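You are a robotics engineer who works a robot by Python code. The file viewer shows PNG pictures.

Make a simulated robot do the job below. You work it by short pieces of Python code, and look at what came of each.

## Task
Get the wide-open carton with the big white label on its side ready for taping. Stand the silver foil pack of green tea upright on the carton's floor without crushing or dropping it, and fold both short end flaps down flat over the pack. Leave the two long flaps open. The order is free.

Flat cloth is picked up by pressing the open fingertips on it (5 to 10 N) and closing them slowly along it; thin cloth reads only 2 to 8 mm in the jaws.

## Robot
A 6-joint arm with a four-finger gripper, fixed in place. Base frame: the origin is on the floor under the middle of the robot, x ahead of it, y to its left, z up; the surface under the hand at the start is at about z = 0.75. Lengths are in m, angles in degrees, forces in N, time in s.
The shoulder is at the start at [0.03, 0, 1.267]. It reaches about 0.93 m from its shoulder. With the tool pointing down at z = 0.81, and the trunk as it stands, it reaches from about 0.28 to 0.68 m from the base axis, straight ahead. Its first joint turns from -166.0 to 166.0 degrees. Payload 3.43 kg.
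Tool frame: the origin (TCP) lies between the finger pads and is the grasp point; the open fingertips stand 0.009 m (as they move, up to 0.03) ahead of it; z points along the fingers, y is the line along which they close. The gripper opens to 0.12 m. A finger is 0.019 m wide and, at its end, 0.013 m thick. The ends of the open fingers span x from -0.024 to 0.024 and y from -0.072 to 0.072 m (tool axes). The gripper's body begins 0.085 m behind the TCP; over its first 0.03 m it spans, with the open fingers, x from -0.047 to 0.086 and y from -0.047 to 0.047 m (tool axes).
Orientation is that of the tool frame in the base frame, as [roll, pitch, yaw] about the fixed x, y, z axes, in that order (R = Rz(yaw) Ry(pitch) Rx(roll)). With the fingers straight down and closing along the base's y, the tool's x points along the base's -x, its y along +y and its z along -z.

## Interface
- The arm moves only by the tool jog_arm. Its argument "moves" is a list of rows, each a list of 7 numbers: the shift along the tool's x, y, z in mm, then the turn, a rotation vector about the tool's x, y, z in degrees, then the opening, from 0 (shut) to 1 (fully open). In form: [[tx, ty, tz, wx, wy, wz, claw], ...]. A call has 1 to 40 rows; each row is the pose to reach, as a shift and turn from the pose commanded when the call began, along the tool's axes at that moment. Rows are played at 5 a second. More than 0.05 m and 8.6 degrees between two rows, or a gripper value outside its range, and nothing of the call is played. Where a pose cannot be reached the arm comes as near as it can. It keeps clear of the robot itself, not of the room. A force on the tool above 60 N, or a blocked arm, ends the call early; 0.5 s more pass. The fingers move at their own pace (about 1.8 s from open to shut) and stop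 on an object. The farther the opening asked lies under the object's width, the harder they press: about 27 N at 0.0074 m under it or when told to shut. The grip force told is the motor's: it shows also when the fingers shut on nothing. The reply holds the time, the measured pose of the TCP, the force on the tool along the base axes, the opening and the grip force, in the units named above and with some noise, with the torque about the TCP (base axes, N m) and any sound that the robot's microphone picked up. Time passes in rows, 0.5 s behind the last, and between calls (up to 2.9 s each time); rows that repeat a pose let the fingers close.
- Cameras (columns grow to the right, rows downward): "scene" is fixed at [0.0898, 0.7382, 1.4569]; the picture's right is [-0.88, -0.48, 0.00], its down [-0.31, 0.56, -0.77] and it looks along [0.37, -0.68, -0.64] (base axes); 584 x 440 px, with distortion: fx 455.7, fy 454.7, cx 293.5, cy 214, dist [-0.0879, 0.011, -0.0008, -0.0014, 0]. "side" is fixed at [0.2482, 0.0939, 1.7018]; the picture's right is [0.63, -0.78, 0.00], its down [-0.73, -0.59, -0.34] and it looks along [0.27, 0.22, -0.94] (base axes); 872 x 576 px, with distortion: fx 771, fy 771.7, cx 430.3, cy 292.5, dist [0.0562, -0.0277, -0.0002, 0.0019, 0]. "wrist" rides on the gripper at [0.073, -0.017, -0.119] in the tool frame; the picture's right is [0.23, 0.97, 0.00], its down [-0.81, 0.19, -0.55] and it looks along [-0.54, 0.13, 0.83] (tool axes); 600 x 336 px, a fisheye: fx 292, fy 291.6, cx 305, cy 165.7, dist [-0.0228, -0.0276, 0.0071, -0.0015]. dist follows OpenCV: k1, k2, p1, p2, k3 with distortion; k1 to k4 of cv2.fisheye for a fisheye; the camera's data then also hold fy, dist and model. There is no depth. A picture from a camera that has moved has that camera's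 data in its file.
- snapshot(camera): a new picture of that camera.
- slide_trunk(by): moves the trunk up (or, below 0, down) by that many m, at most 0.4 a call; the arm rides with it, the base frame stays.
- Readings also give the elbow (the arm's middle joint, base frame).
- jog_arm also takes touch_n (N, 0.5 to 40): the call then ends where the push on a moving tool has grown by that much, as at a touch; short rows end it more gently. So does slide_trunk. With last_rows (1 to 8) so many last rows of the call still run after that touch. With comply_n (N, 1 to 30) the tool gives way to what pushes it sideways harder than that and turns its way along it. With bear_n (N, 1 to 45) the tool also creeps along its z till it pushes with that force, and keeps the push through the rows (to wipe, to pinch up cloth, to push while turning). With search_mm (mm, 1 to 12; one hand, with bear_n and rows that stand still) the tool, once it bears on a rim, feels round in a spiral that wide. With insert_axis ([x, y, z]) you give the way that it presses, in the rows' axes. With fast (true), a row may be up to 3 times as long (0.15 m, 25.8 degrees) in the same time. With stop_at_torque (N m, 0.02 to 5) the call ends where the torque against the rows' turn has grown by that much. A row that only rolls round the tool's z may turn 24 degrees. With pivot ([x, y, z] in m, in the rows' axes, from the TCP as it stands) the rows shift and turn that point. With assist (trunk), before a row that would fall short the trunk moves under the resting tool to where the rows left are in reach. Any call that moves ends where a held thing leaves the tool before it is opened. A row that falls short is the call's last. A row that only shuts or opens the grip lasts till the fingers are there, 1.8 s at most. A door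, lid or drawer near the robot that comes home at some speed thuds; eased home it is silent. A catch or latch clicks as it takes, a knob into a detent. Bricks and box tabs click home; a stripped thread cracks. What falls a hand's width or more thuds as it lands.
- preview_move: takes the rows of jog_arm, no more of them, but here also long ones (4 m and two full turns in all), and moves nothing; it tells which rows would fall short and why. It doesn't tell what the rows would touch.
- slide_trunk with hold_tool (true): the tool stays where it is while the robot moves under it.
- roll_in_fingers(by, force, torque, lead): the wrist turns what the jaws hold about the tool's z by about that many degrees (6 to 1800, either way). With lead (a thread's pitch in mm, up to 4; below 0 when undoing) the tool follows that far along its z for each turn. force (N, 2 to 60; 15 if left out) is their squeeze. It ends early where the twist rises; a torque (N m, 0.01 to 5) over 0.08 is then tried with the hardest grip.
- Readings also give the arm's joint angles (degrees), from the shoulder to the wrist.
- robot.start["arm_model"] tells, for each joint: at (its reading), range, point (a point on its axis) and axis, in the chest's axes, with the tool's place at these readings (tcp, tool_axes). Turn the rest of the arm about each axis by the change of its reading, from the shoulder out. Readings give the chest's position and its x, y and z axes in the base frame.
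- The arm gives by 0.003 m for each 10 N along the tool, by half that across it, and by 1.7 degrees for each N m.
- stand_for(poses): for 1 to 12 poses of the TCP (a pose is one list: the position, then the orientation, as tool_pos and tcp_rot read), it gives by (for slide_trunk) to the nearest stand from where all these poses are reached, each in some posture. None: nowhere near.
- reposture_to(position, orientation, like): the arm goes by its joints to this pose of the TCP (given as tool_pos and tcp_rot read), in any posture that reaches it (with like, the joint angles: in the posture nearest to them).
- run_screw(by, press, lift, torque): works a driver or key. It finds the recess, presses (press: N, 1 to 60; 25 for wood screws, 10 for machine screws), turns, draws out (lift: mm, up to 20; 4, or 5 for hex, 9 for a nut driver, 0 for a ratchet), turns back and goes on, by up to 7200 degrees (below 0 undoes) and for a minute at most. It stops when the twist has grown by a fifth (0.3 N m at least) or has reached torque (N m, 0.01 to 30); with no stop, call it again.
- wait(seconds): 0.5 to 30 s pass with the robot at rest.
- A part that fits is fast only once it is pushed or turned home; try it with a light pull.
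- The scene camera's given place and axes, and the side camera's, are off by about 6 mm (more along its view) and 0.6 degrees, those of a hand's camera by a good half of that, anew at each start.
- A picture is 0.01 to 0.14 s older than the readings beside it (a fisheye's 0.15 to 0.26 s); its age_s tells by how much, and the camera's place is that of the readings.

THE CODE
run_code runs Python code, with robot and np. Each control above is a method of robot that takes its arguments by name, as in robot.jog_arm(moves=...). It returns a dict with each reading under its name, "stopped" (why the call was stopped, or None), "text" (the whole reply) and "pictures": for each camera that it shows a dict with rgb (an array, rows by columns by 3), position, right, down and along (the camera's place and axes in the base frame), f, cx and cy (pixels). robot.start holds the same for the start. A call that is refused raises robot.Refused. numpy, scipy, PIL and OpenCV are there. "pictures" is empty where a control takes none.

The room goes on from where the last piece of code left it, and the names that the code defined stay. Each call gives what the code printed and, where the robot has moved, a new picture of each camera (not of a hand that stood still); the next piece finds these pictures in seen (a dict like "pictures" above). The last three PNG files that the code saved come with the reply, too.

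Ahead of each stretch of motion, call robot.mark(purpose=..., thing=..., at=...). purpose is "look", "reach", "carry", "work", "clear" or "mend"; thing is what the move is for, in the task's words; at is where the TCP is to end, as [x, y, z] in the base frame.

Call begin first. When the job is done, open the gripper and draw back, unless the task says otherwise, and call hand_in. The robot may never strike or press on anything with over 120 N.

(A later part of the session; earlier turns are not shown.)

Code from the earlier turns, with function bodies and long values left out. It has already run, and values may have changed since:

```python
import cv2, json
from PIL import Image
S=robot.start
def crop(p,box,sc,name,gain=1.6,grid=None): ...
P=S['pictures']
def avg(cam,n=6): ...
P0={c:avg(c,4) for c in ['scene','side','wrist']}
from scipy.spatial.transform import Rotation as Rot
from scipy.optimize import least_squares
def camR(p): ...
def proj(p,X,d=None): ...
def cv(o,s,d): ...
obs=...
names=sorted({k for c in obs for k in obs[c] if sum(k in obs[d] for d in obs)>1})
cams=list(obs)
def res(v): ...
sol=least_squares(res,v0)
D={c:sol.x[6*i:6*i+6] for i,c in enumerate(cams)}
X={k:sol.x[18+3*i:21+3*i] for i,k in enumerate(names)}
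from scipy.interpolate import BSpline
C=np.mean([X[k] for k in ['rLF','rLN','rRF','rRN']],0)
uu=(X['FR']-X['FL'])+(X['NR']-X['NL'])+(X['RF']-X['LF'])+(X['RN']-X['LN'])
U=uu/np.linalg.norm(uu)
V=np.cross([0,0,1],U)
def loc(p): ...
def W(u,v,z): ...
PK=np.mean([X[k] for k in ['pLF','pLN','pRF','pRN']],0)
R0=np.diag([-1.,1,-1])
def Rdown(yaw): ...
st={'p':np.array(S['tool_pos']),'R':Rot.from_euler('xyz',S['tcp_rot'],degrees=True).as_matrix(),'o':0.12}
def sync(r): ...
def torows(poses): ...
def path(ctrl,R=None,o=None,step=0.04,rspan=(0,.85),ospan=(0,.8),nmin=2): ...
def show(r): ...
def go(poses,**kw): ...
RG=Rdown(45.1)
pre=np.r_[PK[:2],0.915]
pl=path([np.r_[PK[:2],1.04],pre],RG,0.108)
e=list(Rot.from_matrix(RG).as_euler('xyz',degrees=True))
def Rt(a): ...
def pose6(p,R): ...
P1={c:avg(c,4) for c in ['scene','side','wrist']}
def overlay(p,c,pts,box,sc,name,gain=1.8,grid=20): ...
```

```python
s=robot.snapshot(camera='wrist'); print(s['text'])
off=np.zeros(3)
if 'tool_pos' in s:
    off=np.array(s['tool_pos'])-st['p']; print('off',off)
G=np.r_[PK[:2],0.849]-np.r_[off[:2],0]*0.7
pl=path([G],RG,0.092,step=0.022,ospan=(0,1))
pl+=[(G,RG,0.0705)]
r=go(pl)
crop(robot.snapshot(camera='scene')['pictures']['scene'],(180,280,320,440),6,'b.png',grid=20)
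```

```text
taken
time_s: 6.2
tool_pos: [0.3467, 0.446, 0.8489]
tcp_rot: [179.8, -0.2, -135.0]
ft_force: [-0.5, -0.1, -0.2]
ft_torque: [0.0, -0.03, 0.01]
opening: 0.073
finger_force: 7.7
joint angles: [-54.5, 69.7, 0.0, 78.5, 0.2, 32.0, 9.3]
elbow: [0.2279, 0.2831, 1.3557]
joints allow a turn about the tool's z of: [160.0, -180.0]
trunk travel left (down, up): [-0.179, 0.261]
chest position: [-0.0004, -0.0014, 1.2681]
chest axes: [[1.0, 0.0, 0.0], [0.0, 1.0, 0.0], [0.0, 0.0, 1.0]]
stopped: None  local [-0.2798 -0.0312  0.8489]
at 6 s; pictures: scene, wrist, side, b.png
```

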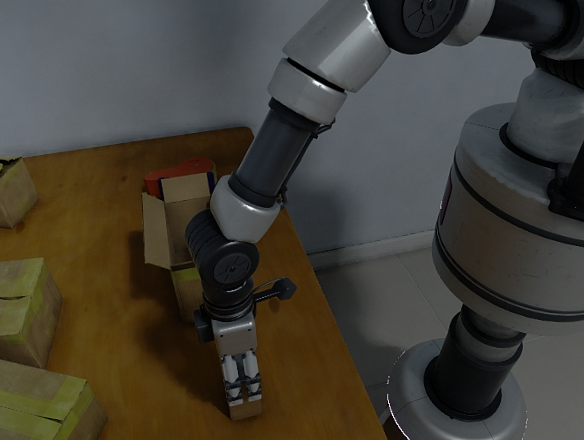

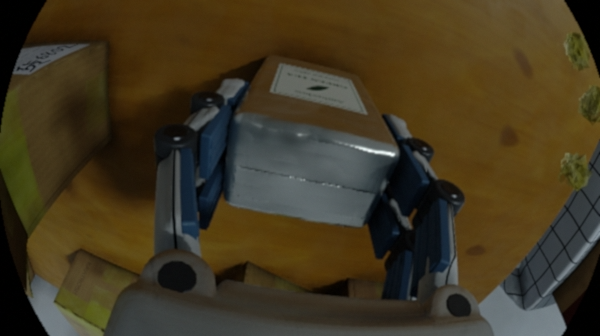

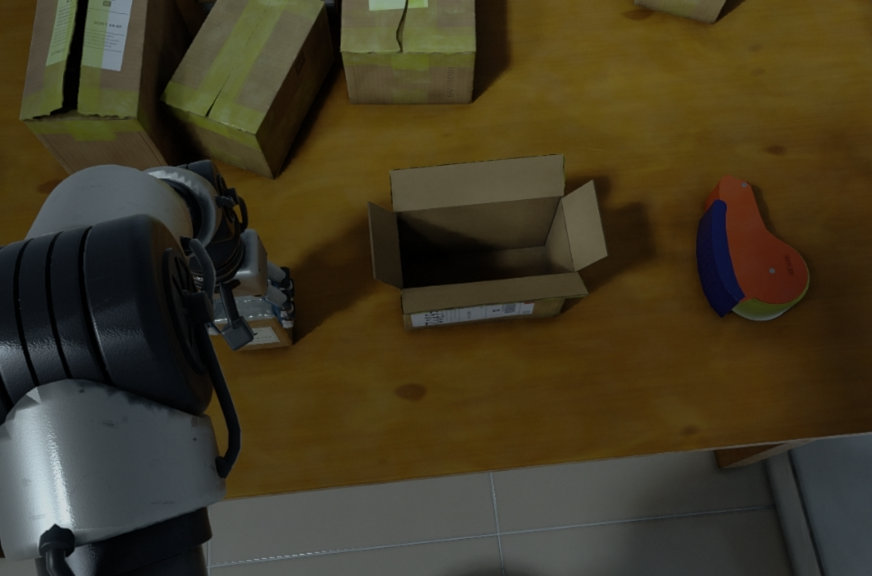

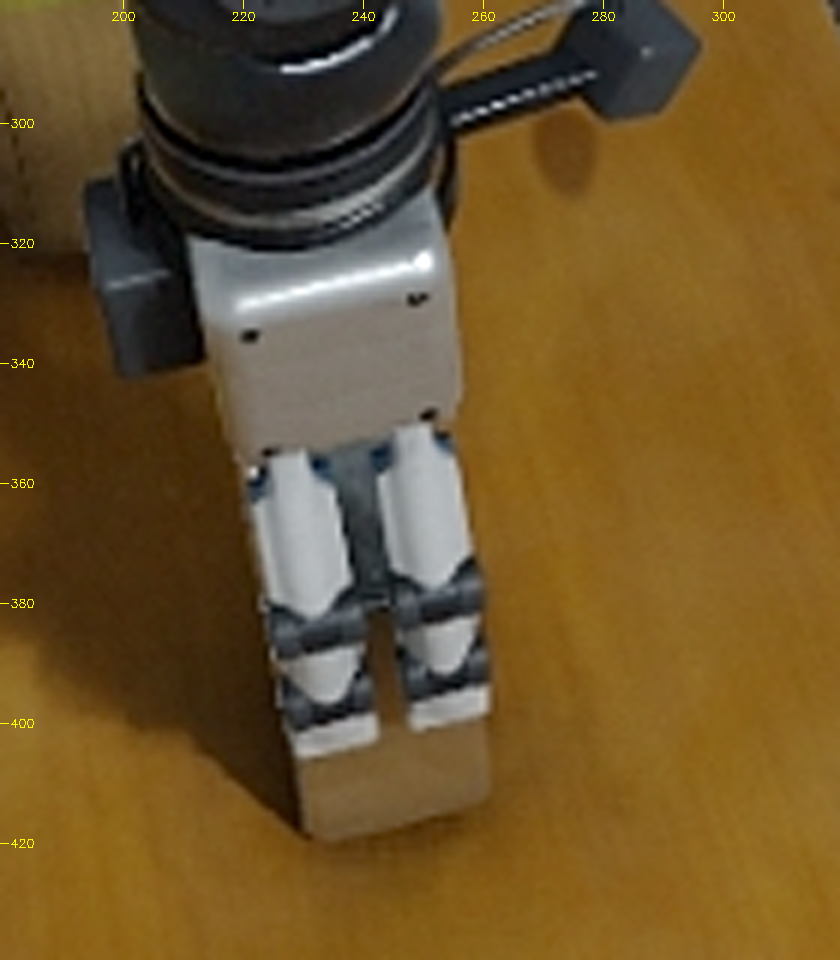

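```python
w0=seen['wrist']
robot.mark(purpose='carry',thing='silver foil pack of green tea',at=[float(x) for x in W(0,-0.001,0.855)])
r=go(path([G+[0,0,0.03]],step=0.03))
w1=robot.snapshot(camera='wrist')['pictures']['wrist']
def slip(a,b):
    t=cv2.cvtColor(a['rgb'],cv2.COLOR_RGB2GRAY)[70:200,255:370]; i=cv2.cvtColor(b['rgb'],cv2.COLOR_RGB2GRAY)
    m=cv2.matchTemplate(i,t,cv2.TM_CCOEFF_NORMED); _,v,_,l=cv2.minMaxLoc(m); return v,l[0]-255,l[1]-70
print(slip(w0,w1))
```

```text
time_s: 7.3
tool_pos: [0.3456, 0.4482, 0.8796]
tcp_rot: [179.8, -0.2, -135.0]
ft_force: [-0.3, -0.2, -2.7]
ft_torque: [0.02, -0.01, -0.01]
opening: 0.073
finger_force: 7.6
joint angles: [-54.7, 65.6, 0.0, 81.0, 0.2, 33.6, 9.5]
elbow: [0.2278, 0.2755, 1.3806]
joints allow a turn about the tool's z of: [160.0, -180.0]
trunk travel left (down, up): [-0.179, 0.261]
chest position: [-0.0003, -0.0012, 1.2681]
chest axes: [[1.0, 0.0, -0.0001], [0.0, 1.0, -0.0002], [0.0001, 0.0002, 1.0]]
stopped: None  local [-0.2821 -0.0304  0.8796]
(0.9954898953437805, 0, 0)
at 7 s; pictures: scene, wrist, side
```

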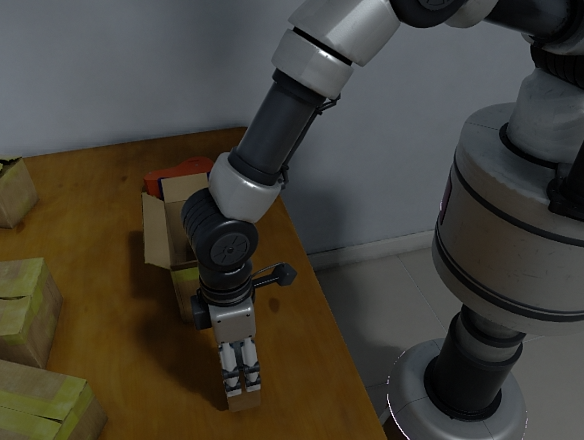

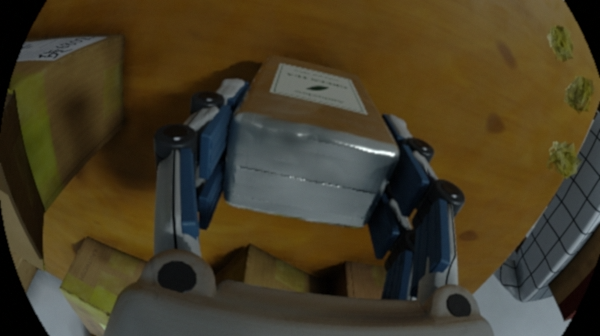

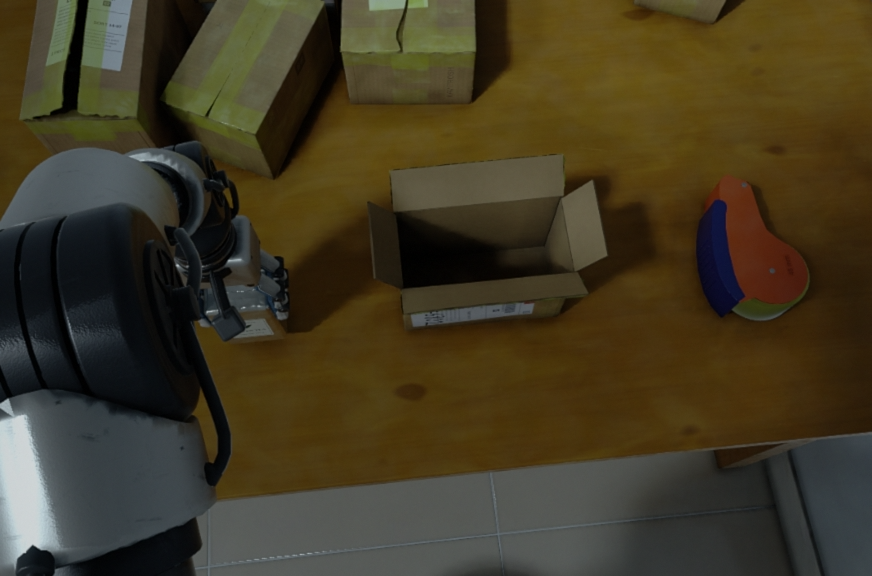

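```python
pl=path([W(-.268,-.028,1.075),W(-.14,-.010,1.082),W(0,-.001,1.075),W(0,-.001,0.96),W(0,-.001,0.872)],step=0.032)
for p,R,o in pl:
    l=loc(p)
    if -0.185<l[0]<-0.07: assert l[2]>1.055,l
    if l[0]>-0.07 and l[2]<1.02: assert abs(l[0])<0.01 and abs(l[1])<0.003,l
pv=robot.preview_move(moves=torows(pl))['text']; print(len(pl),pv)
assert 'every row' in pv
r=go(pl)
w2=avg('wrist',3); print(slip(w0,w2))
overlay(w2,'wrist',[X[k] for k in X if k[0] in 'rLRFN'],(0,0,600,336),2,'a.png',gain=2.2,grid=50)
```

```text
22 every row is in reach
time_s: 12.1
tool_pos: [0.5648, 0.2691, 0.8718]
tcp_rot: [179.8, -0.3, -135.0]
ft_force: [-0.4, 0.5, -3.2]
ft_torque: [0.0, -0.02, -0.01]
opening: 0.073
finger_force: 7.5
joint angles: [-26.7, 73.5, 0.0, 63.3, 0.0, 43.4, -18.3]
elbow: [0.3436, 0.1582, 1.3311]
joints allow a turn about the tool's z of: [190.0, -150.0]
trunk travel left (down, up): [-0.179, 0.261]
chest position: [-0.0001, -0.0013, 1.2681]
chest axes: [[1.0, 0.0, -0.0002], [0.0, 1.0, -0.0001], [0.0002, 0.0001, 1.0]]
stopped: None  local [-0.0005 -0.0017  0.8718]
(0.543667197227478, 0, 0)
at 12 s; pictures: scene, wrist, side, a.png
```

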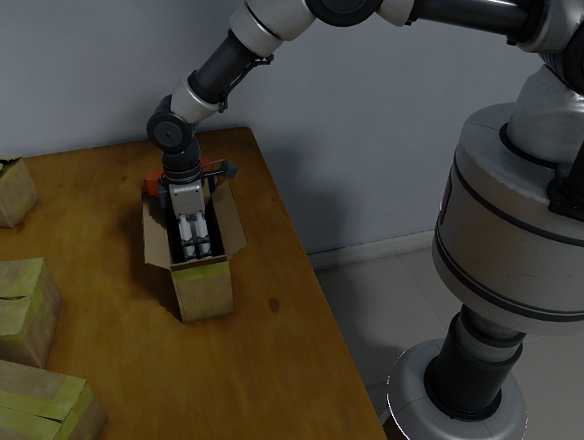

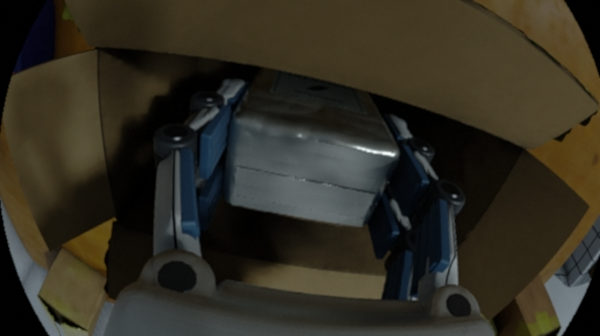

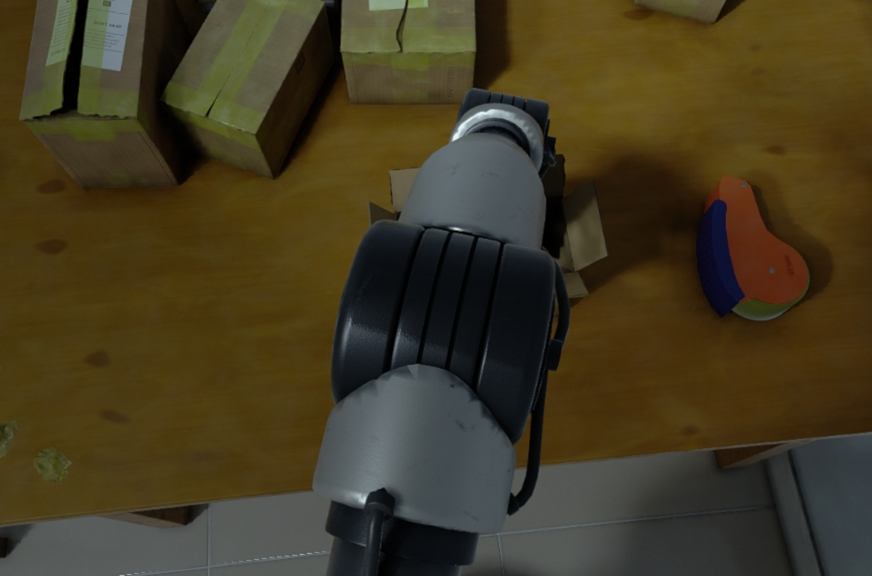

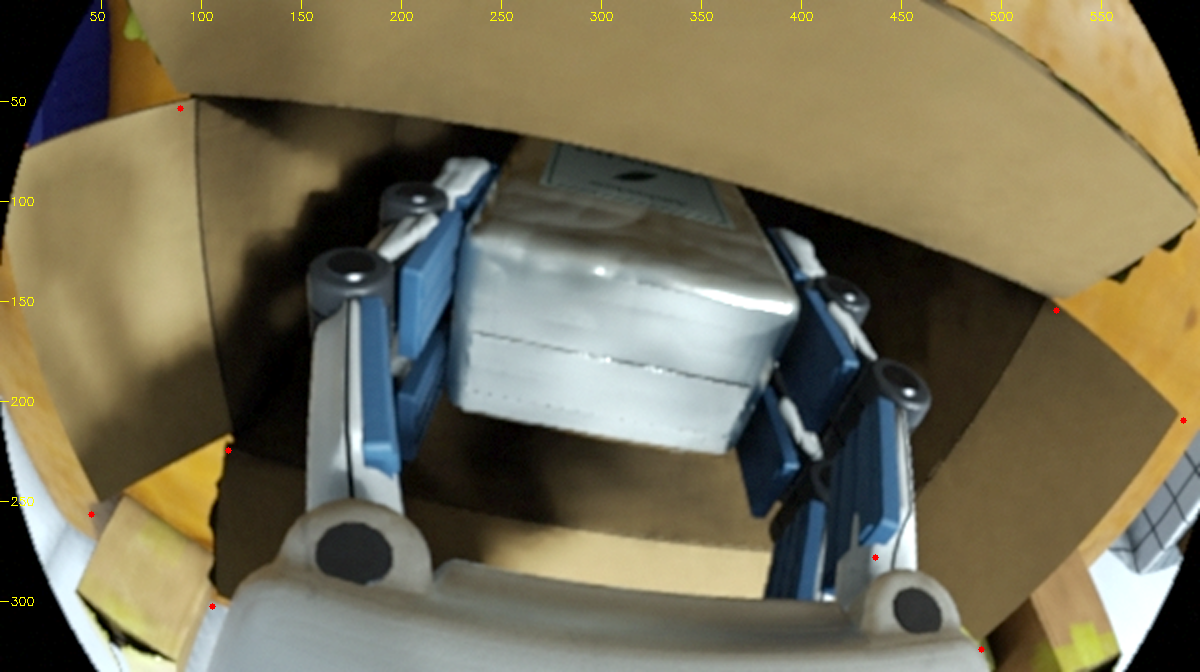

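```python
p0=st['p'].copy()
pl=[(p0-[0,0,d],RG,st['o']) for d in [.004,.008,.011,.013,.015,.017,.019,.021,.023,.025]]
r=go(pl,touch_n=3.0)
w3=avg('wrist',3); print(slip(w2,w3))
```

```text
time_s: 14.2
tool_pos: [0.5657, 0.2688, 0.8554]
tcp_rot: [179.8, -0.3, -135.0]
ft_force: [-0.2, -0.9, -2.3]
ft_torque: [0.0, 0.02, -0.01]
opening: 0.073
finger_force: 6.8
joint angles: [-26.5, 75.8, 0.0, 61.6, 0.0, 42.8, -18.5]
elbow: [0.345, 0.1545, 1.319]
joints allow a turn about the tool's z of: [190.0, -150.0]
trunk travel left (down, up): [-0.179, 0.261]
chest position: [-0.0003, -0.0013, 1.2681]
chest axes: [[1.0, 0.0, -0.0001], [0.0, 1.0, -0.0001], [0.0001, 0.0001, 1.0]]
stopped in row 8: the force on the tool changed by as much as was asked; the commanded pose now lies on the row's line, as far along as the tool got
stopped: stopped in row 8: the force on the tool changed by as much as was asked; the commanded pose now lies on the row's line, as far along as the tool got  local [ 0.0003 -0.0013  0.8554]
(0.9188328385353088, -1, 0)
at 14 s; pictures: scene, wrist, side
```

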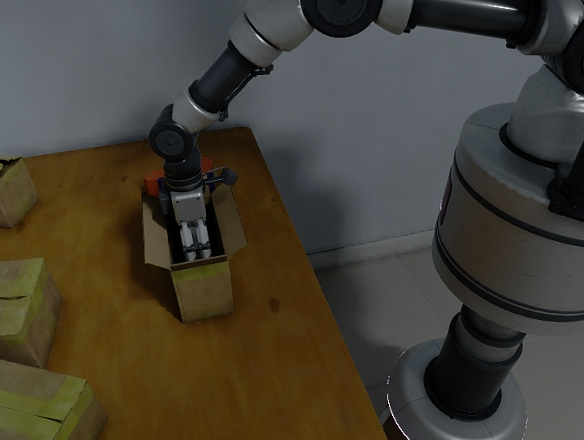

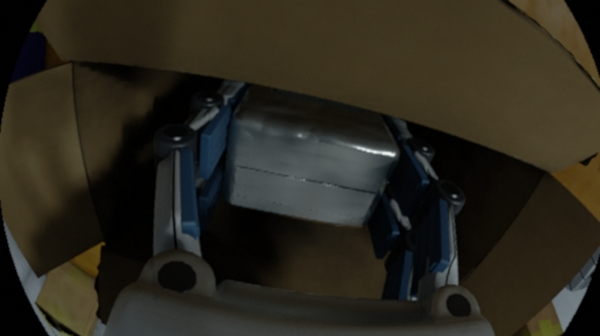

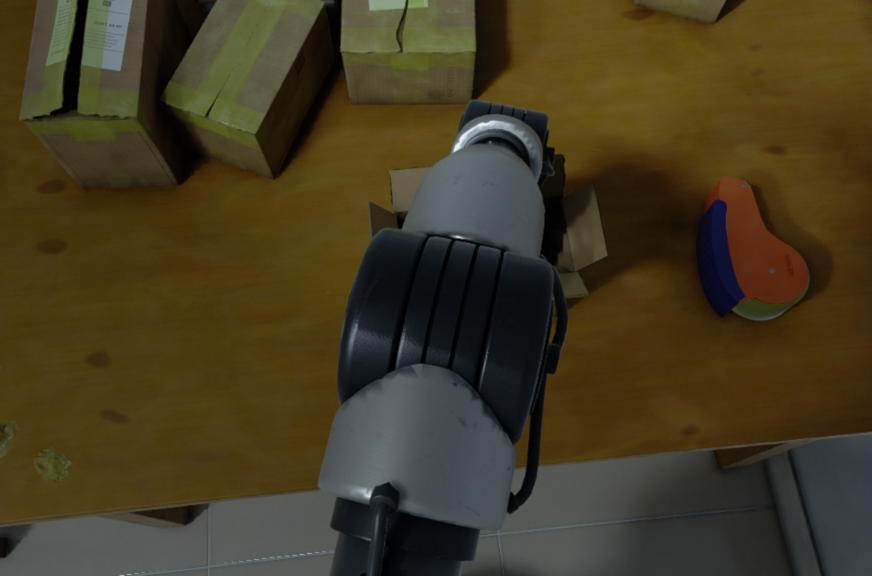

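```python
crop(w3,(0,20,300,336),4,'a.png',gain=2.6,grid=20)
crop(w3,(320,60,600,336),4,'b.png',gain=2.6,grid=20)
crop(P1['wrist'],(0,10,520,336),3,'c.png',gain=2.0,grid=20)
```

```text
at 14 s; pictures: a.png, b.png, c.png
```

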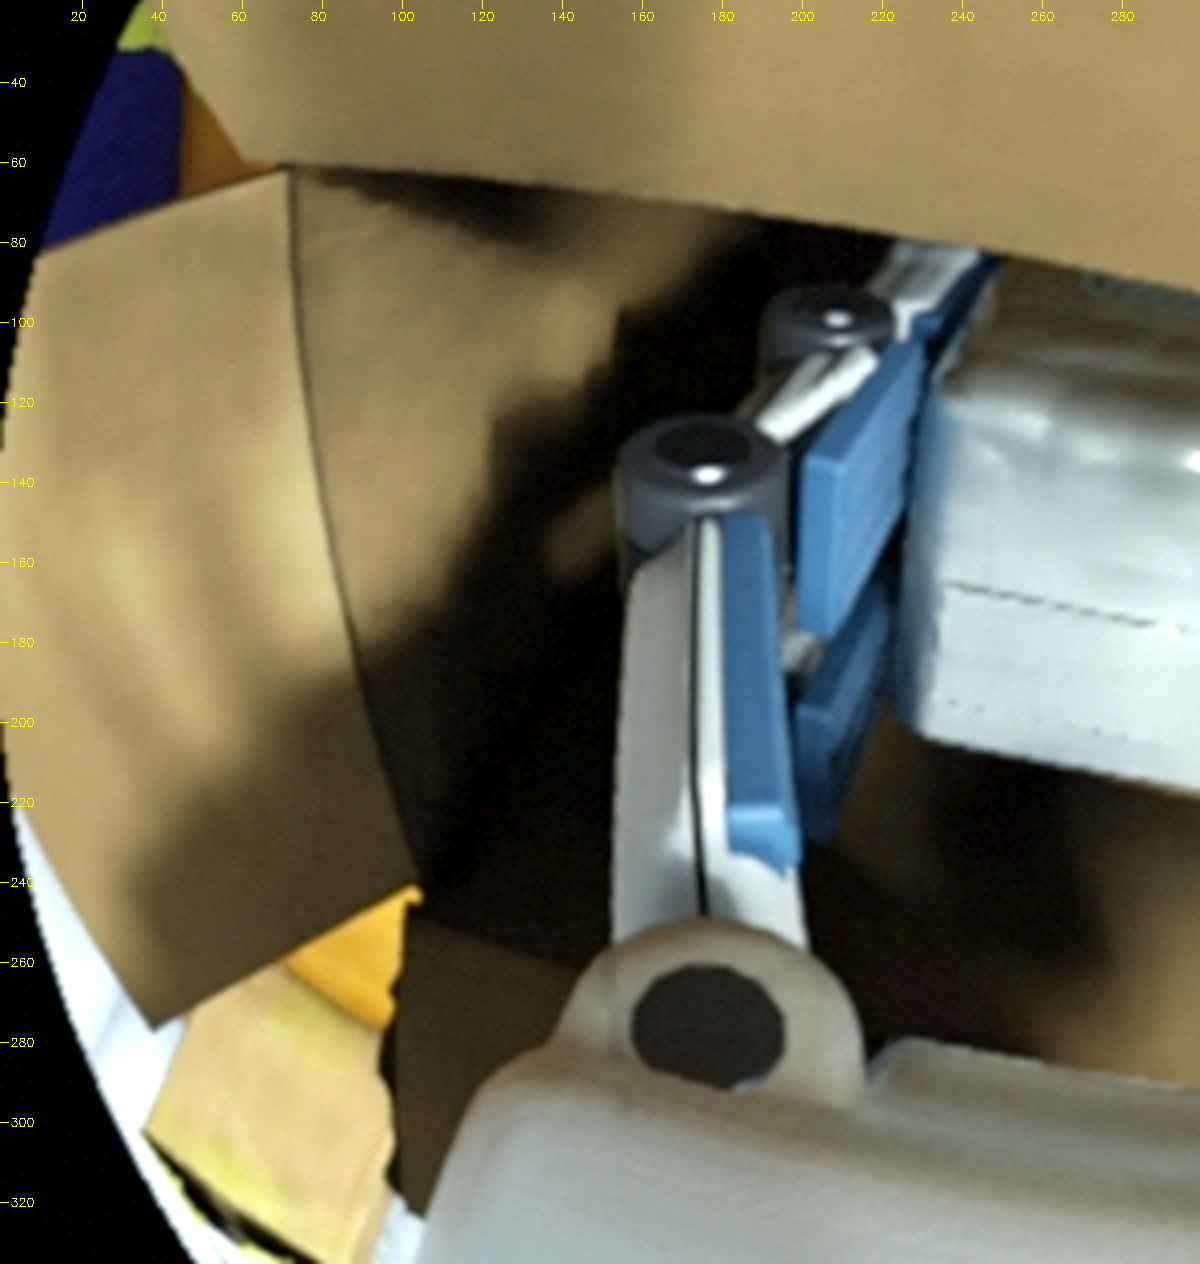

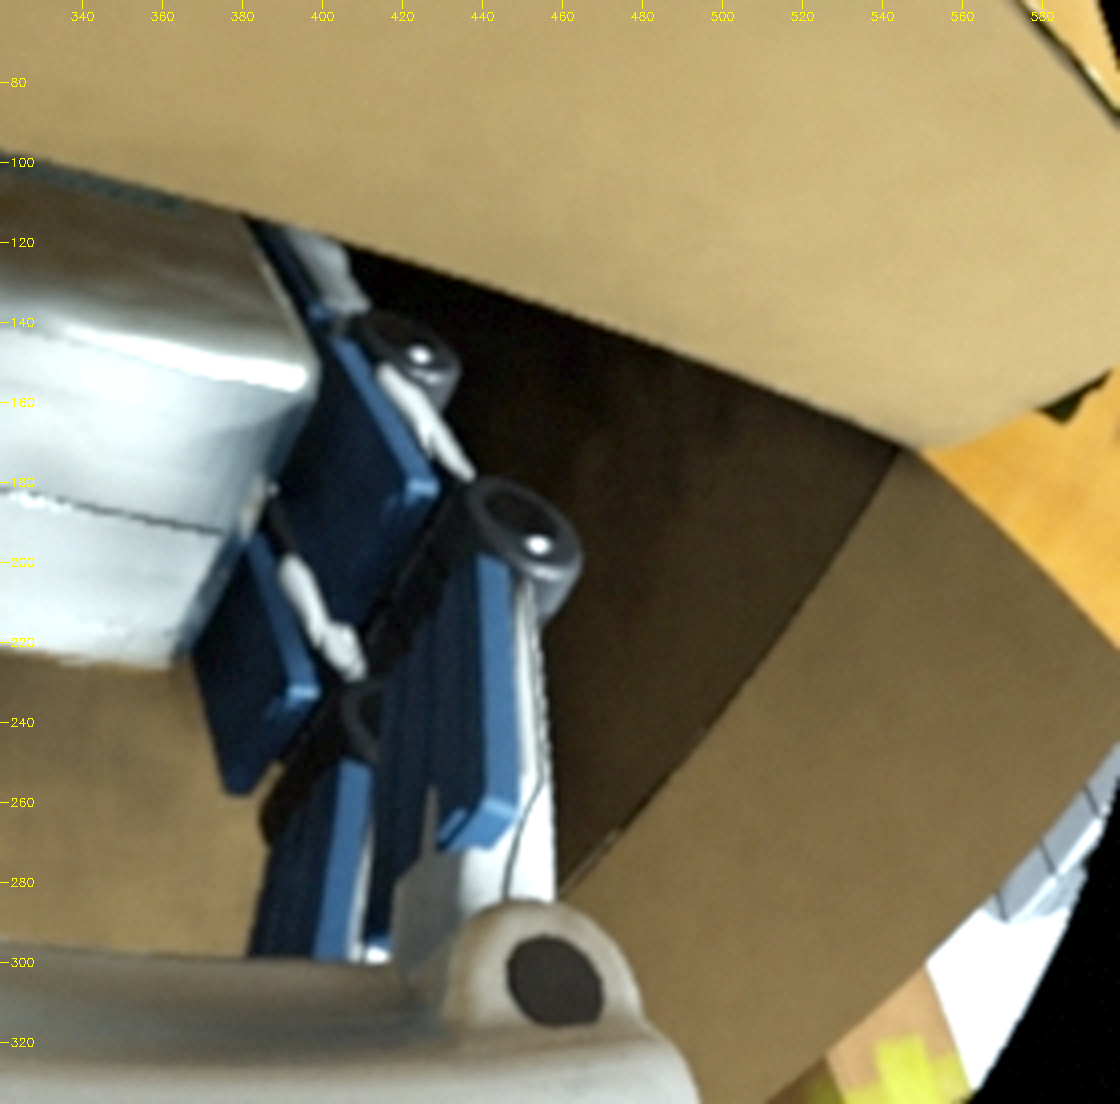

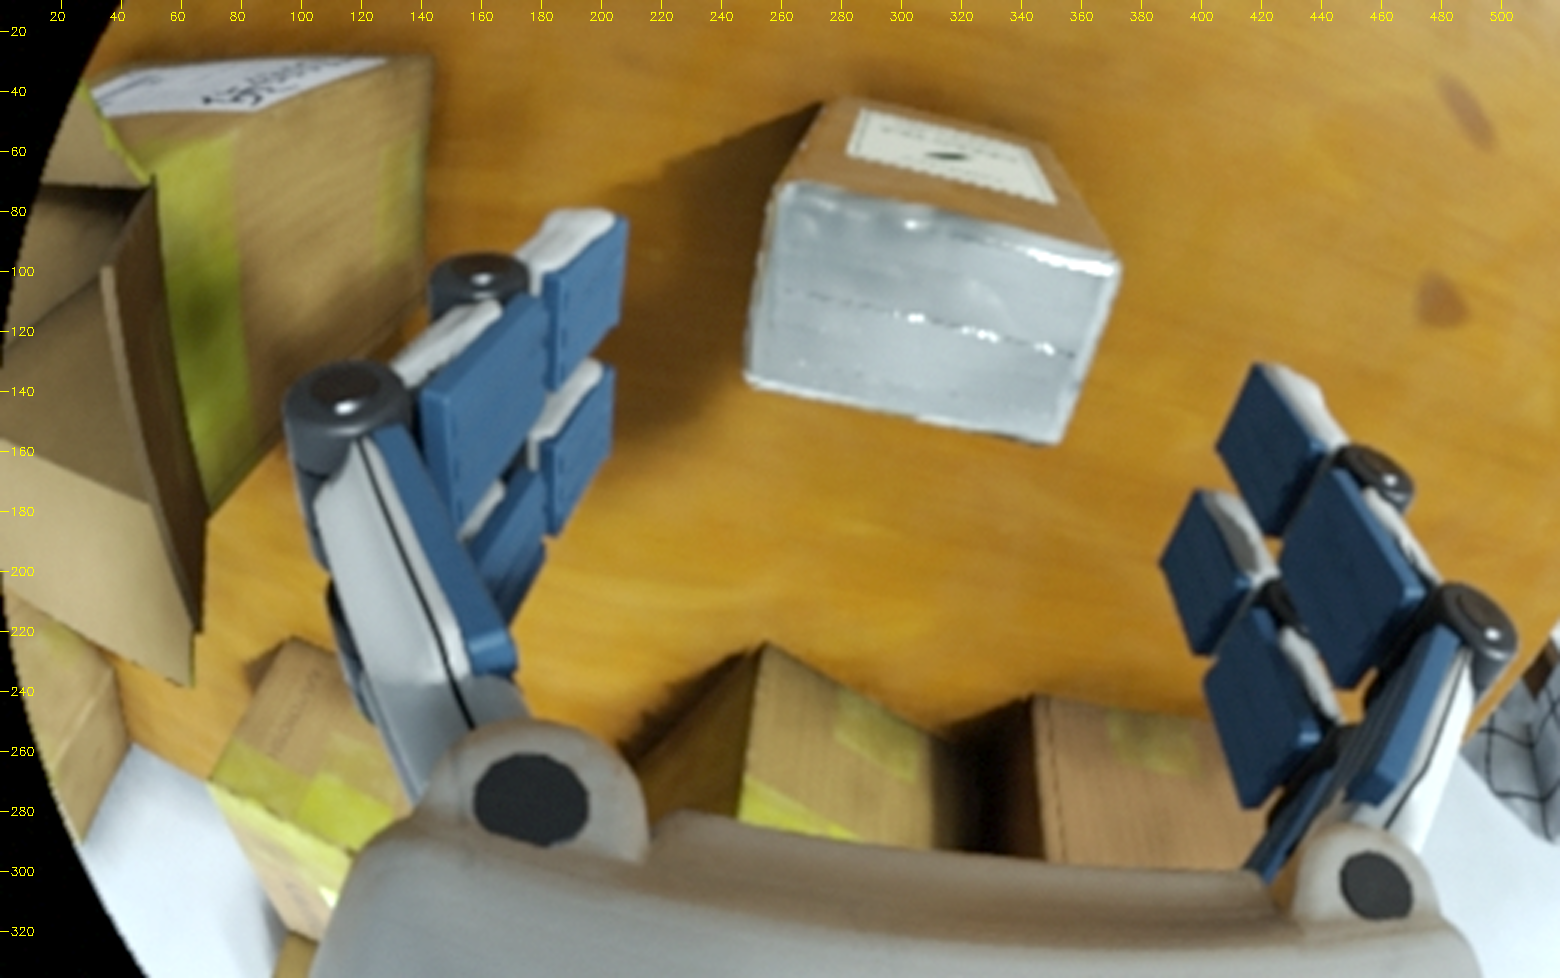

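```python
views=[(c,P[c],obs[c],.7) for c in cams]
views.append(('wrist',w3,{**cv((0,20),4,dict(rRN=(290,167),rRF=(420,890),RF=(155,1028))),**cv((320,60),4,dict(rLN=(902,447)))},2))
views.append(('wrist',w2,cv((0,0),2,dict(rRN=(196,97),rRF=(233,436),RF=(100,501),rLN=(1047,298),LN=(1178,411),NL=(1197,210))),2))
views.append(('wrist',P1['wrist'],cv((0,10),3,dict(LN=(106,266),LF=(191,685),bLN=(432,56),pRN=(772,178),pLN=(1122,260),pLF=(1060,445),pRF=(743,385))),1.2))
def res2(v):
    r=[]
    for i,c in enumerate(cams):
        d=v[6*i:6*i+6]; s=.55 if c=='wrist' else 1
        r+=list(d[:3]/(np.array([.004,.004,.006])*s))+list(d[3:]/(np.radians(.4)*s))
    for c,p,o,sg in views:
        i=cams.index(c); d=v[6*i:6*i+6]
        ks=[k for k in o if k in names and k!='bRN']
        r+=list(((proj(p,[v[18+3*names.index(k):21+3*names.index(k)] for k in ks],d)-np.array([o[k] for k in ks]))/sg).ravel())
    return np.array(r)
sol2=least_squares(res2,sol.x); print(sol2.cost)
D={c:sol2.x[6*i:6*i+6] for i,c in enumerate(cams)}; print(D)
X={k:sol2.x[18+3*i:21+3*i] for i,k in enumerate(names)}
for k in X: print(k,loc(X[k]))
# fingertips in tool frame
def tips(p,tp,Rm,pts):
    for (px,x) in pts:
        s=least_squares(lambda q:proj(p,tp+Rm@np.array([x,q[0],q[1]]),D['wrist'])[0]-px,[0,0.01]); print(x,s.x)
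pw=P1['wrist']; Rw=camR(pw); Rs=Rot.from_euler('xyz',S['tcp_rot'],degrees=True).as_matrix()
Rct=camR(P['wrist'])@Rs; tct=Rs.T@(P['wrist']['position']-np.array(S['tool_pos']))
def toolpose(pw): Rm=camR(pw).T@Rct; return pw['position']-Rm@tct,Rm
tp,Rm=toolpose(pw); print(tp)
q=cv((0,10),3,dict(a=(627,218),b=(613,367),c=(1256,364),d=(1215,447),e=(1196,490),f=(1159,562),g=(555,211),h=(620,316),i=(610,455)))
tips(pw,tp,Rm,[(q['a'],.024),(q['h'],.005),(q['b'],-.005),(q['i'],-.024),(q['c'],.024),(q['d'],.005),(q['e'],-.005),(q['f'],-.024),(q['g'],.024)])
```

```text
78.38435759376958
{'side': array([ 0.0009,  0.0007,  0.0007, -0.0063, -0.0049, -0.0058]), 'scene': array([-0.0048, -0.0043, -0.0007,  0.0031, -0.0008,  0.0023]), 'wrist': array([-0.004 ,  0.0013,  0.0041, -0.0032, -0.0022, -0.0037])}
FL [-0.096   0.0892  0.9239]
FR [0.1037 0.0886 0.9239]
LF [-0.1241  0.0486  0.9372]
LN [-0.1229 -0.0434  0.9305]
NL [-0.0967 -0.0839  0.9222]
NR [ 0.1026 -0.0833  0.9228]
RF [0.1303 0.0489 0.9288]
RN [ 0.1294 -0.0435  0.9292]
bLN [-0.0961 -0.0455  0.7452]
bRN [  2.0517  -4.457  -19.5658]
iRF [0.1016 0.0504 0.7517]
knot [-0.0983 -0.1281  0.746 ]
pLF [-0.3147 -0.0043  0.8625]
pLN [-0.3145 -0.0509  0.8615]
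pRF [-0.2419 -0.0037  0.8619]
pRN [-0.2412 -0.0513  0.8627]
qLN [-0.3141 -0.051   0.7477]
qRN [-0.2417 -0.0503  0.7502]
rLF [-0.0927  0.0504  0.8932]
rLN [-0.0943 -0.0427  0.8922]
rRF [0.1013 0.0505 0.8897]
rRN [ 0.1001 -0.0437  0.8903]
[0.3462 0.4463 0.9169]
0.024 [-0.0556  0.0069]
0.005 [-0.0567  0.0125]
-0.005 [-0.0574  0.0131]
-0.024 [-0.0575  0.0145]
0.024 [0.0436 0.0037]
0.005 [0.046  0.0094]
-0.005 [0.0469 0.0107]
-0.024 [0.0479 0.0132]
0.024 [-0.0667  0.0053]
at 14 s; pictures: none, as the robot has not moved
```

```python
for w in [P['wrist'],P0['wrist'],P1['wrist'],w0,w1,w2,w3,seen['wrist']]: print(toolpose(w)[0])
wt=dict(P['wrist']); wt.update(position=tct,right=Rct[0],down=Rct[1],along=Rct[2]); print(tct)
qq=cv((0,10),3,dict(j=(531,799),k=(1376,886),l=(342,383),m=(1475,614)))
def res3(v):
    r=[]; n=18+3*len(names); ex=v[n:]
    for i,c in enumerate(cams):
        d=v[6*i:6*i+6]; s=.55 if c=='wrist' else 1
        r+=list(d[:3]/(np.array([.004,.004,.006])*s))+list(d[3:]/(np.radians(.4)*s))
    j=0
    for c,p,o,sg in views:
        i=cams.index(c); d=v[6*i:6*i+6]; dp=0
        if c=='wrist': dp=ex[3*j:3*j+3]; j+=1; r+=list(dp/.002)
        ks=[k for k in o if k in names]
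        r+=list(((proj(p,np.array([v[18+3*names.index(k):21+3*names.index(k)] for k in ks])+dp,d)-np.array([o[k] for k in ks]))/sg).ravel())
    y,z,x1,x2,bx,by,bz=ex[12:19]
    F=[(x1,-y,z),(x2,-y,z),(-x2,-y,z),(-x1,-y,z),(x1,y,z),(x2,y,z),(-x2,y,z),(-x1,y,z),(bx,-by,bz),(bx,by,bz)]
    r+=list((proj(wt,F,v[12:18])-np.array([q[k] for k in 'ahbicdef']+[qq['j'],qq['k']])).ravel()/1.0)
    return np.array(r)
sol3=least_squares(res3,np.r_[sol.x,np.zeros(12),.054,.014,.024,.005,.028,.03,-.08]); print(sol3.cost)
D={c:sol3.x[6*i:6*i+6] for i,c in enumerate(cams)}; print(D)
X={k:sol3.x[18+3*i:21+3*i] for i,k in enumerate(names)}
ex=sol3.x[18+3*len(names):]; print(ex[:12].reshape(4,3),ex[12:])
dp=(ex[3:6]+ex[6:9])/2
for k in X: print(k,loc(X[k]),loc(X[k]+dp))
```

```text
[0.5569 0.0219 1.0811]
[0.5569 0.0219 1.0811]
[0.3462 0.4463 0.9169]
[0.3459 0.4461 0.8506]
[0.3445 0.4468 0.8812]
[0.5634 0.2694 0.8718]
[0.564  0.2672 0.8561]
[0.564  0.2672 0.8561]
[ 0.0719 -0.0194 -0.1168]
64.98787942852557
{'side': array([-0.002 ,  0.0018,  0.0017, -0.0049, -0.0043,  0.0014]), 'scene': array([-0.    , -0.0019, -0.0033, -0.0003,  0.0004,  0.0058]), 'wrist': array([ 0.0006,  0.0002,  0.0012, -0.0004, -0.0028,  0.0039])}
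[[ 0.0007  0.0009  0.0003]
 [-0.0008 -0.0014 -0.0004]
 [-0.0003 -0.0004 -0.0027]
 [-0.0002  0.001   0.0031]] [ 0.0543  0.015   0.023   0.005   0.0214  0.0323 -0.0865]
FL [-0.1007  0.0854  0.9259] [-0.1005  0.0844  0.9244]
FR [0.0977 0.0855 0.9272] [0.098  0.0845 0.9257]
LF [-0.1284  0.045   0.9383] [-0.1281  0.044   0.9367]
LN [-0.1271 -0.0469  0.9323] [-0.1269 -0.0479  0.9307]
NL [-0.1003 -0.0872  0.9253] [-0.1    -0.0883  0.9237]
NR [ 0.0979 -0.0854  0.9262] [ 0.0981 -0.0864  0.9247]
RF [0.1241 0.046  0.9332] [0.1244 0.0449 0.9317]
RN [ 0.1243 -0.0457  0.9327] [ 0.1245 -0.0467  0.9311]
bLN [-0.0996 -0.0486  0.7475] [-0.0993 -0.0496  0.746 ]
bRN [ 0.0981 -0.053   0.7639] [ 0.0984 -0.054   0.7623]
iRF [0.0962 0.0473 0.7559] [0.0965 0.0463 0.7544]
knot [-0.1012 -0.1311  0.7486] [-0.1009 -0.1322  0.7471]
pLF [-0.3177 -0.0086  0.8627] [-0.3174 -0.0097  0.8612]
pLN [-0.3171 -0.0551  0.8618] [-0.3168 -0.0562  0.8603]
pRF [-0.2452 -0.0079  0.863 ] [-0.2449 -0.0089  0.8615]
pRN [-0.2443 -0.0553  0.864 ] [-0.244  -0.0563  0.8625]
qLN [-0.3168 -0.0554  0.7488] [-0.3165 -0.0565  0.7472]
qRN [-0.2445 -0.0544  0.7518] [-0.2442 -0.0554  0.7503]
rLF [-0.0971  0.0466  0.8955] [-0.0968  0.0456  0.8939]
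rLN [-0.0981 -0.0459  0.8952] [-0.0978 -0.047   0.8936]
rRF [0.0955 0.0474 0.8944] [0.0957 0.0464 0.8928]
rRN [ 0.0953 -0.0458  0.8942] [ 0.0956 -0.0468  0.8927]
at 14 s; pictures: none, as the robot has not moved
```

```python
views[-1][2].update(cv((0,10),3,dict(LF=(198,633),FL=(191,685))))
sol3=least_squares(res3,sol3.x); print(sol3.cost)
D={c:sol3.x[6*i:6*i+6] for i,c in enumerate(cams)}
X={k:sol3.x[18+3*i:21+3*i] for i,k in enumerate(names)}
ex=sol3.x[18+3*len(names):]; print(ex[:12].reshape(4,3),ex[12:])
for k in ['LF','LN','RF','RN','rLF','rLN','rRF','rRN']: print(k,loc(X[k]))
OP=0.112; TA=0.013; HZ=0.895; HU={-1:-0.098,1:0.096}; LF=0.048; TH=0.002
def Q(side,s,h): return W(HU[side]-side*s-side*OP/2,0,HZ+h+TA)
def arc(side,ths):
    out=[]
    for th in ths:
        a=np.radians(th)
        if th>=90: s=LF*np.cos(a)-TH*np.sin(a); h=LF*np.sin(a)-0.012-0.002*(th-90)/37
        elif th>=0:
            rho=0.036+0.005*(90-th)/90; s=rho*np.cos(a)-TH*np.sin(a); h=rho*np.sin(a)+TH*np.cos(a)
        else: s=0.041; h=TH+0.029*np.tan(a)
        out.append((Q(side,s,h),RG,OP))
    return out
robot.mark(purpose='clear',thing='silver foil pack of green tea',at=[float(x) for x in W(0,0,0.93)])
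p0=st['p']-[0,0,0.0005]
keep=dict(st); st['p']=p0; st['o']=0.095
A=Q(-1,-0.042,0.024)
pl=path([W(0,0,0.975),W(-0.05,0,0.98),np.r_[A[:2],0.975],A],RG,OP,step=0.026,ospan=(0,.15))
st.update(keep)
pl=[(p0,st['R'],0.095)]+pl
for p,R,o in pl: print(loc(p),round(o,3))
k=next(i for i,x in enumerate(pl) if x[0][2]>0.93)
r=go(pl[:k+1])
assert not r['stopped']
robot.mark(purpose='reach',thing='short end flap (near)',at=[float(x) for x in A])
r=go(pl[k+1:])
```

```text
17.17257275142933
[[ 0.0003  0.0004  0.0013]
 [-0.0007 -0.0008  0.0002]
 [-0.0003  0.0001 -0.0022]
 [ 0.0005  0.0003  0.0006]] [ 0.0548  0.0156  0.0233  0.005   0.0226  0.0318 -0.0876]
LF [-0.1265  0.0438  0.9337]
LN [-0.1264 -0.0475  0.9331]
RF [0.1241 0.0444 0.9337]
RN [ 0.1242 -0.0472  0.9332]
rLF [-0.0966  0.0461  0.8944]
rLN [-0.0976 -0.0469  0.895 ]
rRF [0.0956 0.0458 0.8949]
rRN [ 0.0955 -0.0471  0.8947]
[ 0.0003 -0.0013  0.8549] 0.095
[ 0.0003 -0.0012  0.8619] 0.099
[-0.     -0.001   0.8791] 0.107
[-0.0012 -0.0008  0.9042] 0.112
[-0.0035 -0.0005  0.9293] 0.112
[-0.0082 -0.0002  0.954 ] 0.112
[-0.02   -0.      0.9757] 0.112
[-0.0447 -0.      0.9787] 0.112
[-0.0698 -0.      0.9768] 0.112
[-0.0821 -0.      0.9561] 0.112
[-0.0839 -0.      0.939 ] 0.112
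[-0.084  0.     0.932] 0.112
time_s: 16.3
tool_pos: [0.5575, 0.2749, 0.9532]
tcp_rot: [-180.0, 0.2, -135.0]
ft_force: [1.0, 0.6, -0.7]
ft_torque: [0.01, 0.01, 0.01]
opening: 0.1127
finger_force: 0.0
joint angles: [-27.6, 62.8, 0.0, 70.2, -0.1, 46.9, -17.4]
elbow: [0.3226, 0.1521, 1.3976]
joints allow a turn about the tool's z of: [190.0, -150.0]
trunk travel left (down, up): [-0.179, 0.261]
chest position: [-0.0002, -0.0014, 1.2681]
chest axes: [[1.0, 0.0, -0.0002], [0.0, 1.0, 0.0], [0.0002, 0.0, 1.0]]
stopped: None  local [-0.0098 -0.0028  0.9532]
time_s: 17.9
tool_pos: [0.5074, 0.3283, 0.9289]
tcp_rot: [179.9, 0.1, -135.0]
ft_force: [-0.9, 0.5, 0.7]
ft_torque: [0.0, -0.01, 0.04]
opening: 0.1127
finger_force: 0.1
joint angles: [-34.5, 63.1, 0.0, 74.5, -0.1, 42.4, -10.4]
elbow: [0.3046, 0.1878, 1.3957]
joints allow a turn about the tool's z of: [180.0, -160.0]
trunk travel left (down, up): [-0.179, 0.261]
chest position: [-0.0005, -0.0014, 1.2681]
chest axes: [[1.0, 0.0, 0.0001], [0.0, 1.0, 0.0], [-0.0001, 0.0, 1.0]]
stopped: None  local [-0.083  -0.0005  0.9289]
at 18 s; pictures: scene, wrist, side
```

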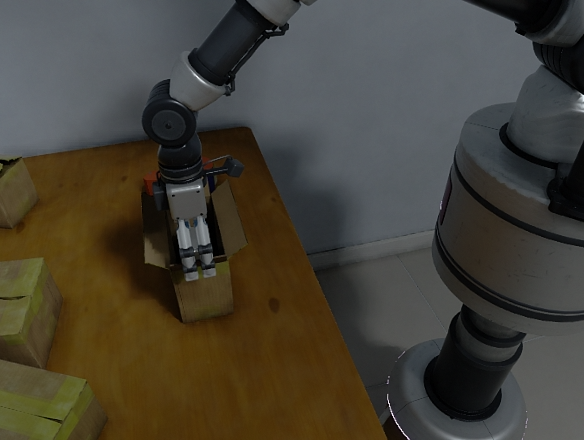

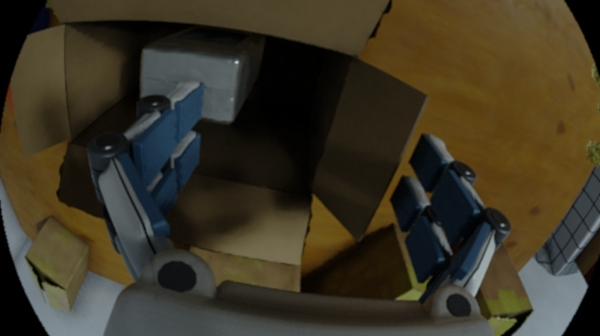

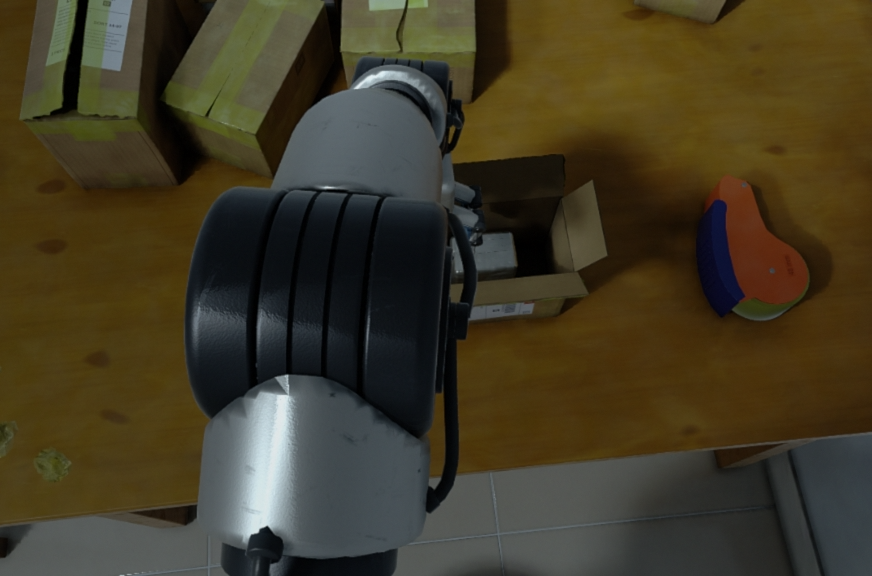

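```python
pl=[(Q(-1,-0.037,0.024),RG,OP)]+arc(-1,[126,117,108,99,90,81,72,63,54,45,36,27,18,10,3,-3,-8])
robot.mark(purpose='work',thing='short end flap (near)',at=[float(x) for x in pl[-1][0]])
r=go(pl,touch_n=10)
w4=avg('wrist',3)
def flap_pts(side,th,du=0,dv=0):
    a=np.radians(th); u=HU[side]-side*LF*np.cos(a)+du; z=HZ+LF*np.sin(a)
    return [W(u,-0.047+dv,z),W(u,0.044+dv,z)]
def fan(p,c,box,sc,name,sides=(-1,1),ths=(-30,-20,-10,0,10,20,30,40),gain=2.4):
    crop(p,box,sc,name,gain=gain,grid=20); im=np.array(Image.open(name))
    f=lambda q:(int((q[0]-box[0]+.5)*sc),int((q[1]-box[1]+.5)*sc))
    for s in sides:
        for th in ths:
            for q_ in proj(p,flap_pts(s,th),D[c]):
                cv2.circle(im,f(q_),2,(255,0,0) if th else (0,255,0),-1)
    for q_ in proj(p,[X[k] for k in ['rLF','rLN','rRF','rRN','FL','FR','NL','NR']],D[c]): cv2.circle(im,f(q_),2,(0,255,255),-1)
    Image.fromarray(im).save(name)
fan(w4,'wrist',(80,0,540,300),3,'a.png')
fan(avg('scene',3),'scene',(120,150,280,340),6,'b.png',gain=1.8)
```

```text
time_s: 22.6
tool_pos: [0.5665, 0.2707, 0.9087]
tcp_rot: [179.6, 0.2, -135.0]
ft_force: [-0.9, -1.7, 6.3]
ft_torque: [0.26, 0.32, 0.05]
opening: 0.1133
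finger_force: 3.5
joint angles: [-26.6, 69.0, 0.0, 65.8, 0.5, 45.3, -18.8]
elbow: [0.339, 0.1563, 1.3578]
joints allow a turn about the tool's z of: [190.0, -150.0]
trunk travel left (down, up): [-0.179, 0.261]
chest position: [-0.0009, -0.0018, 1.2682]
chest axes: [[1.0, 0.0, 0.0004], [0.0, 1.0, 0.0003], [-0.0004, -0.0003, 1.0]]
heard: thud
stopped: None  local [-0.0005  0.0006  0.9087]
at 23 s; pictures: scene, wrist, side, a.png, b.png
```

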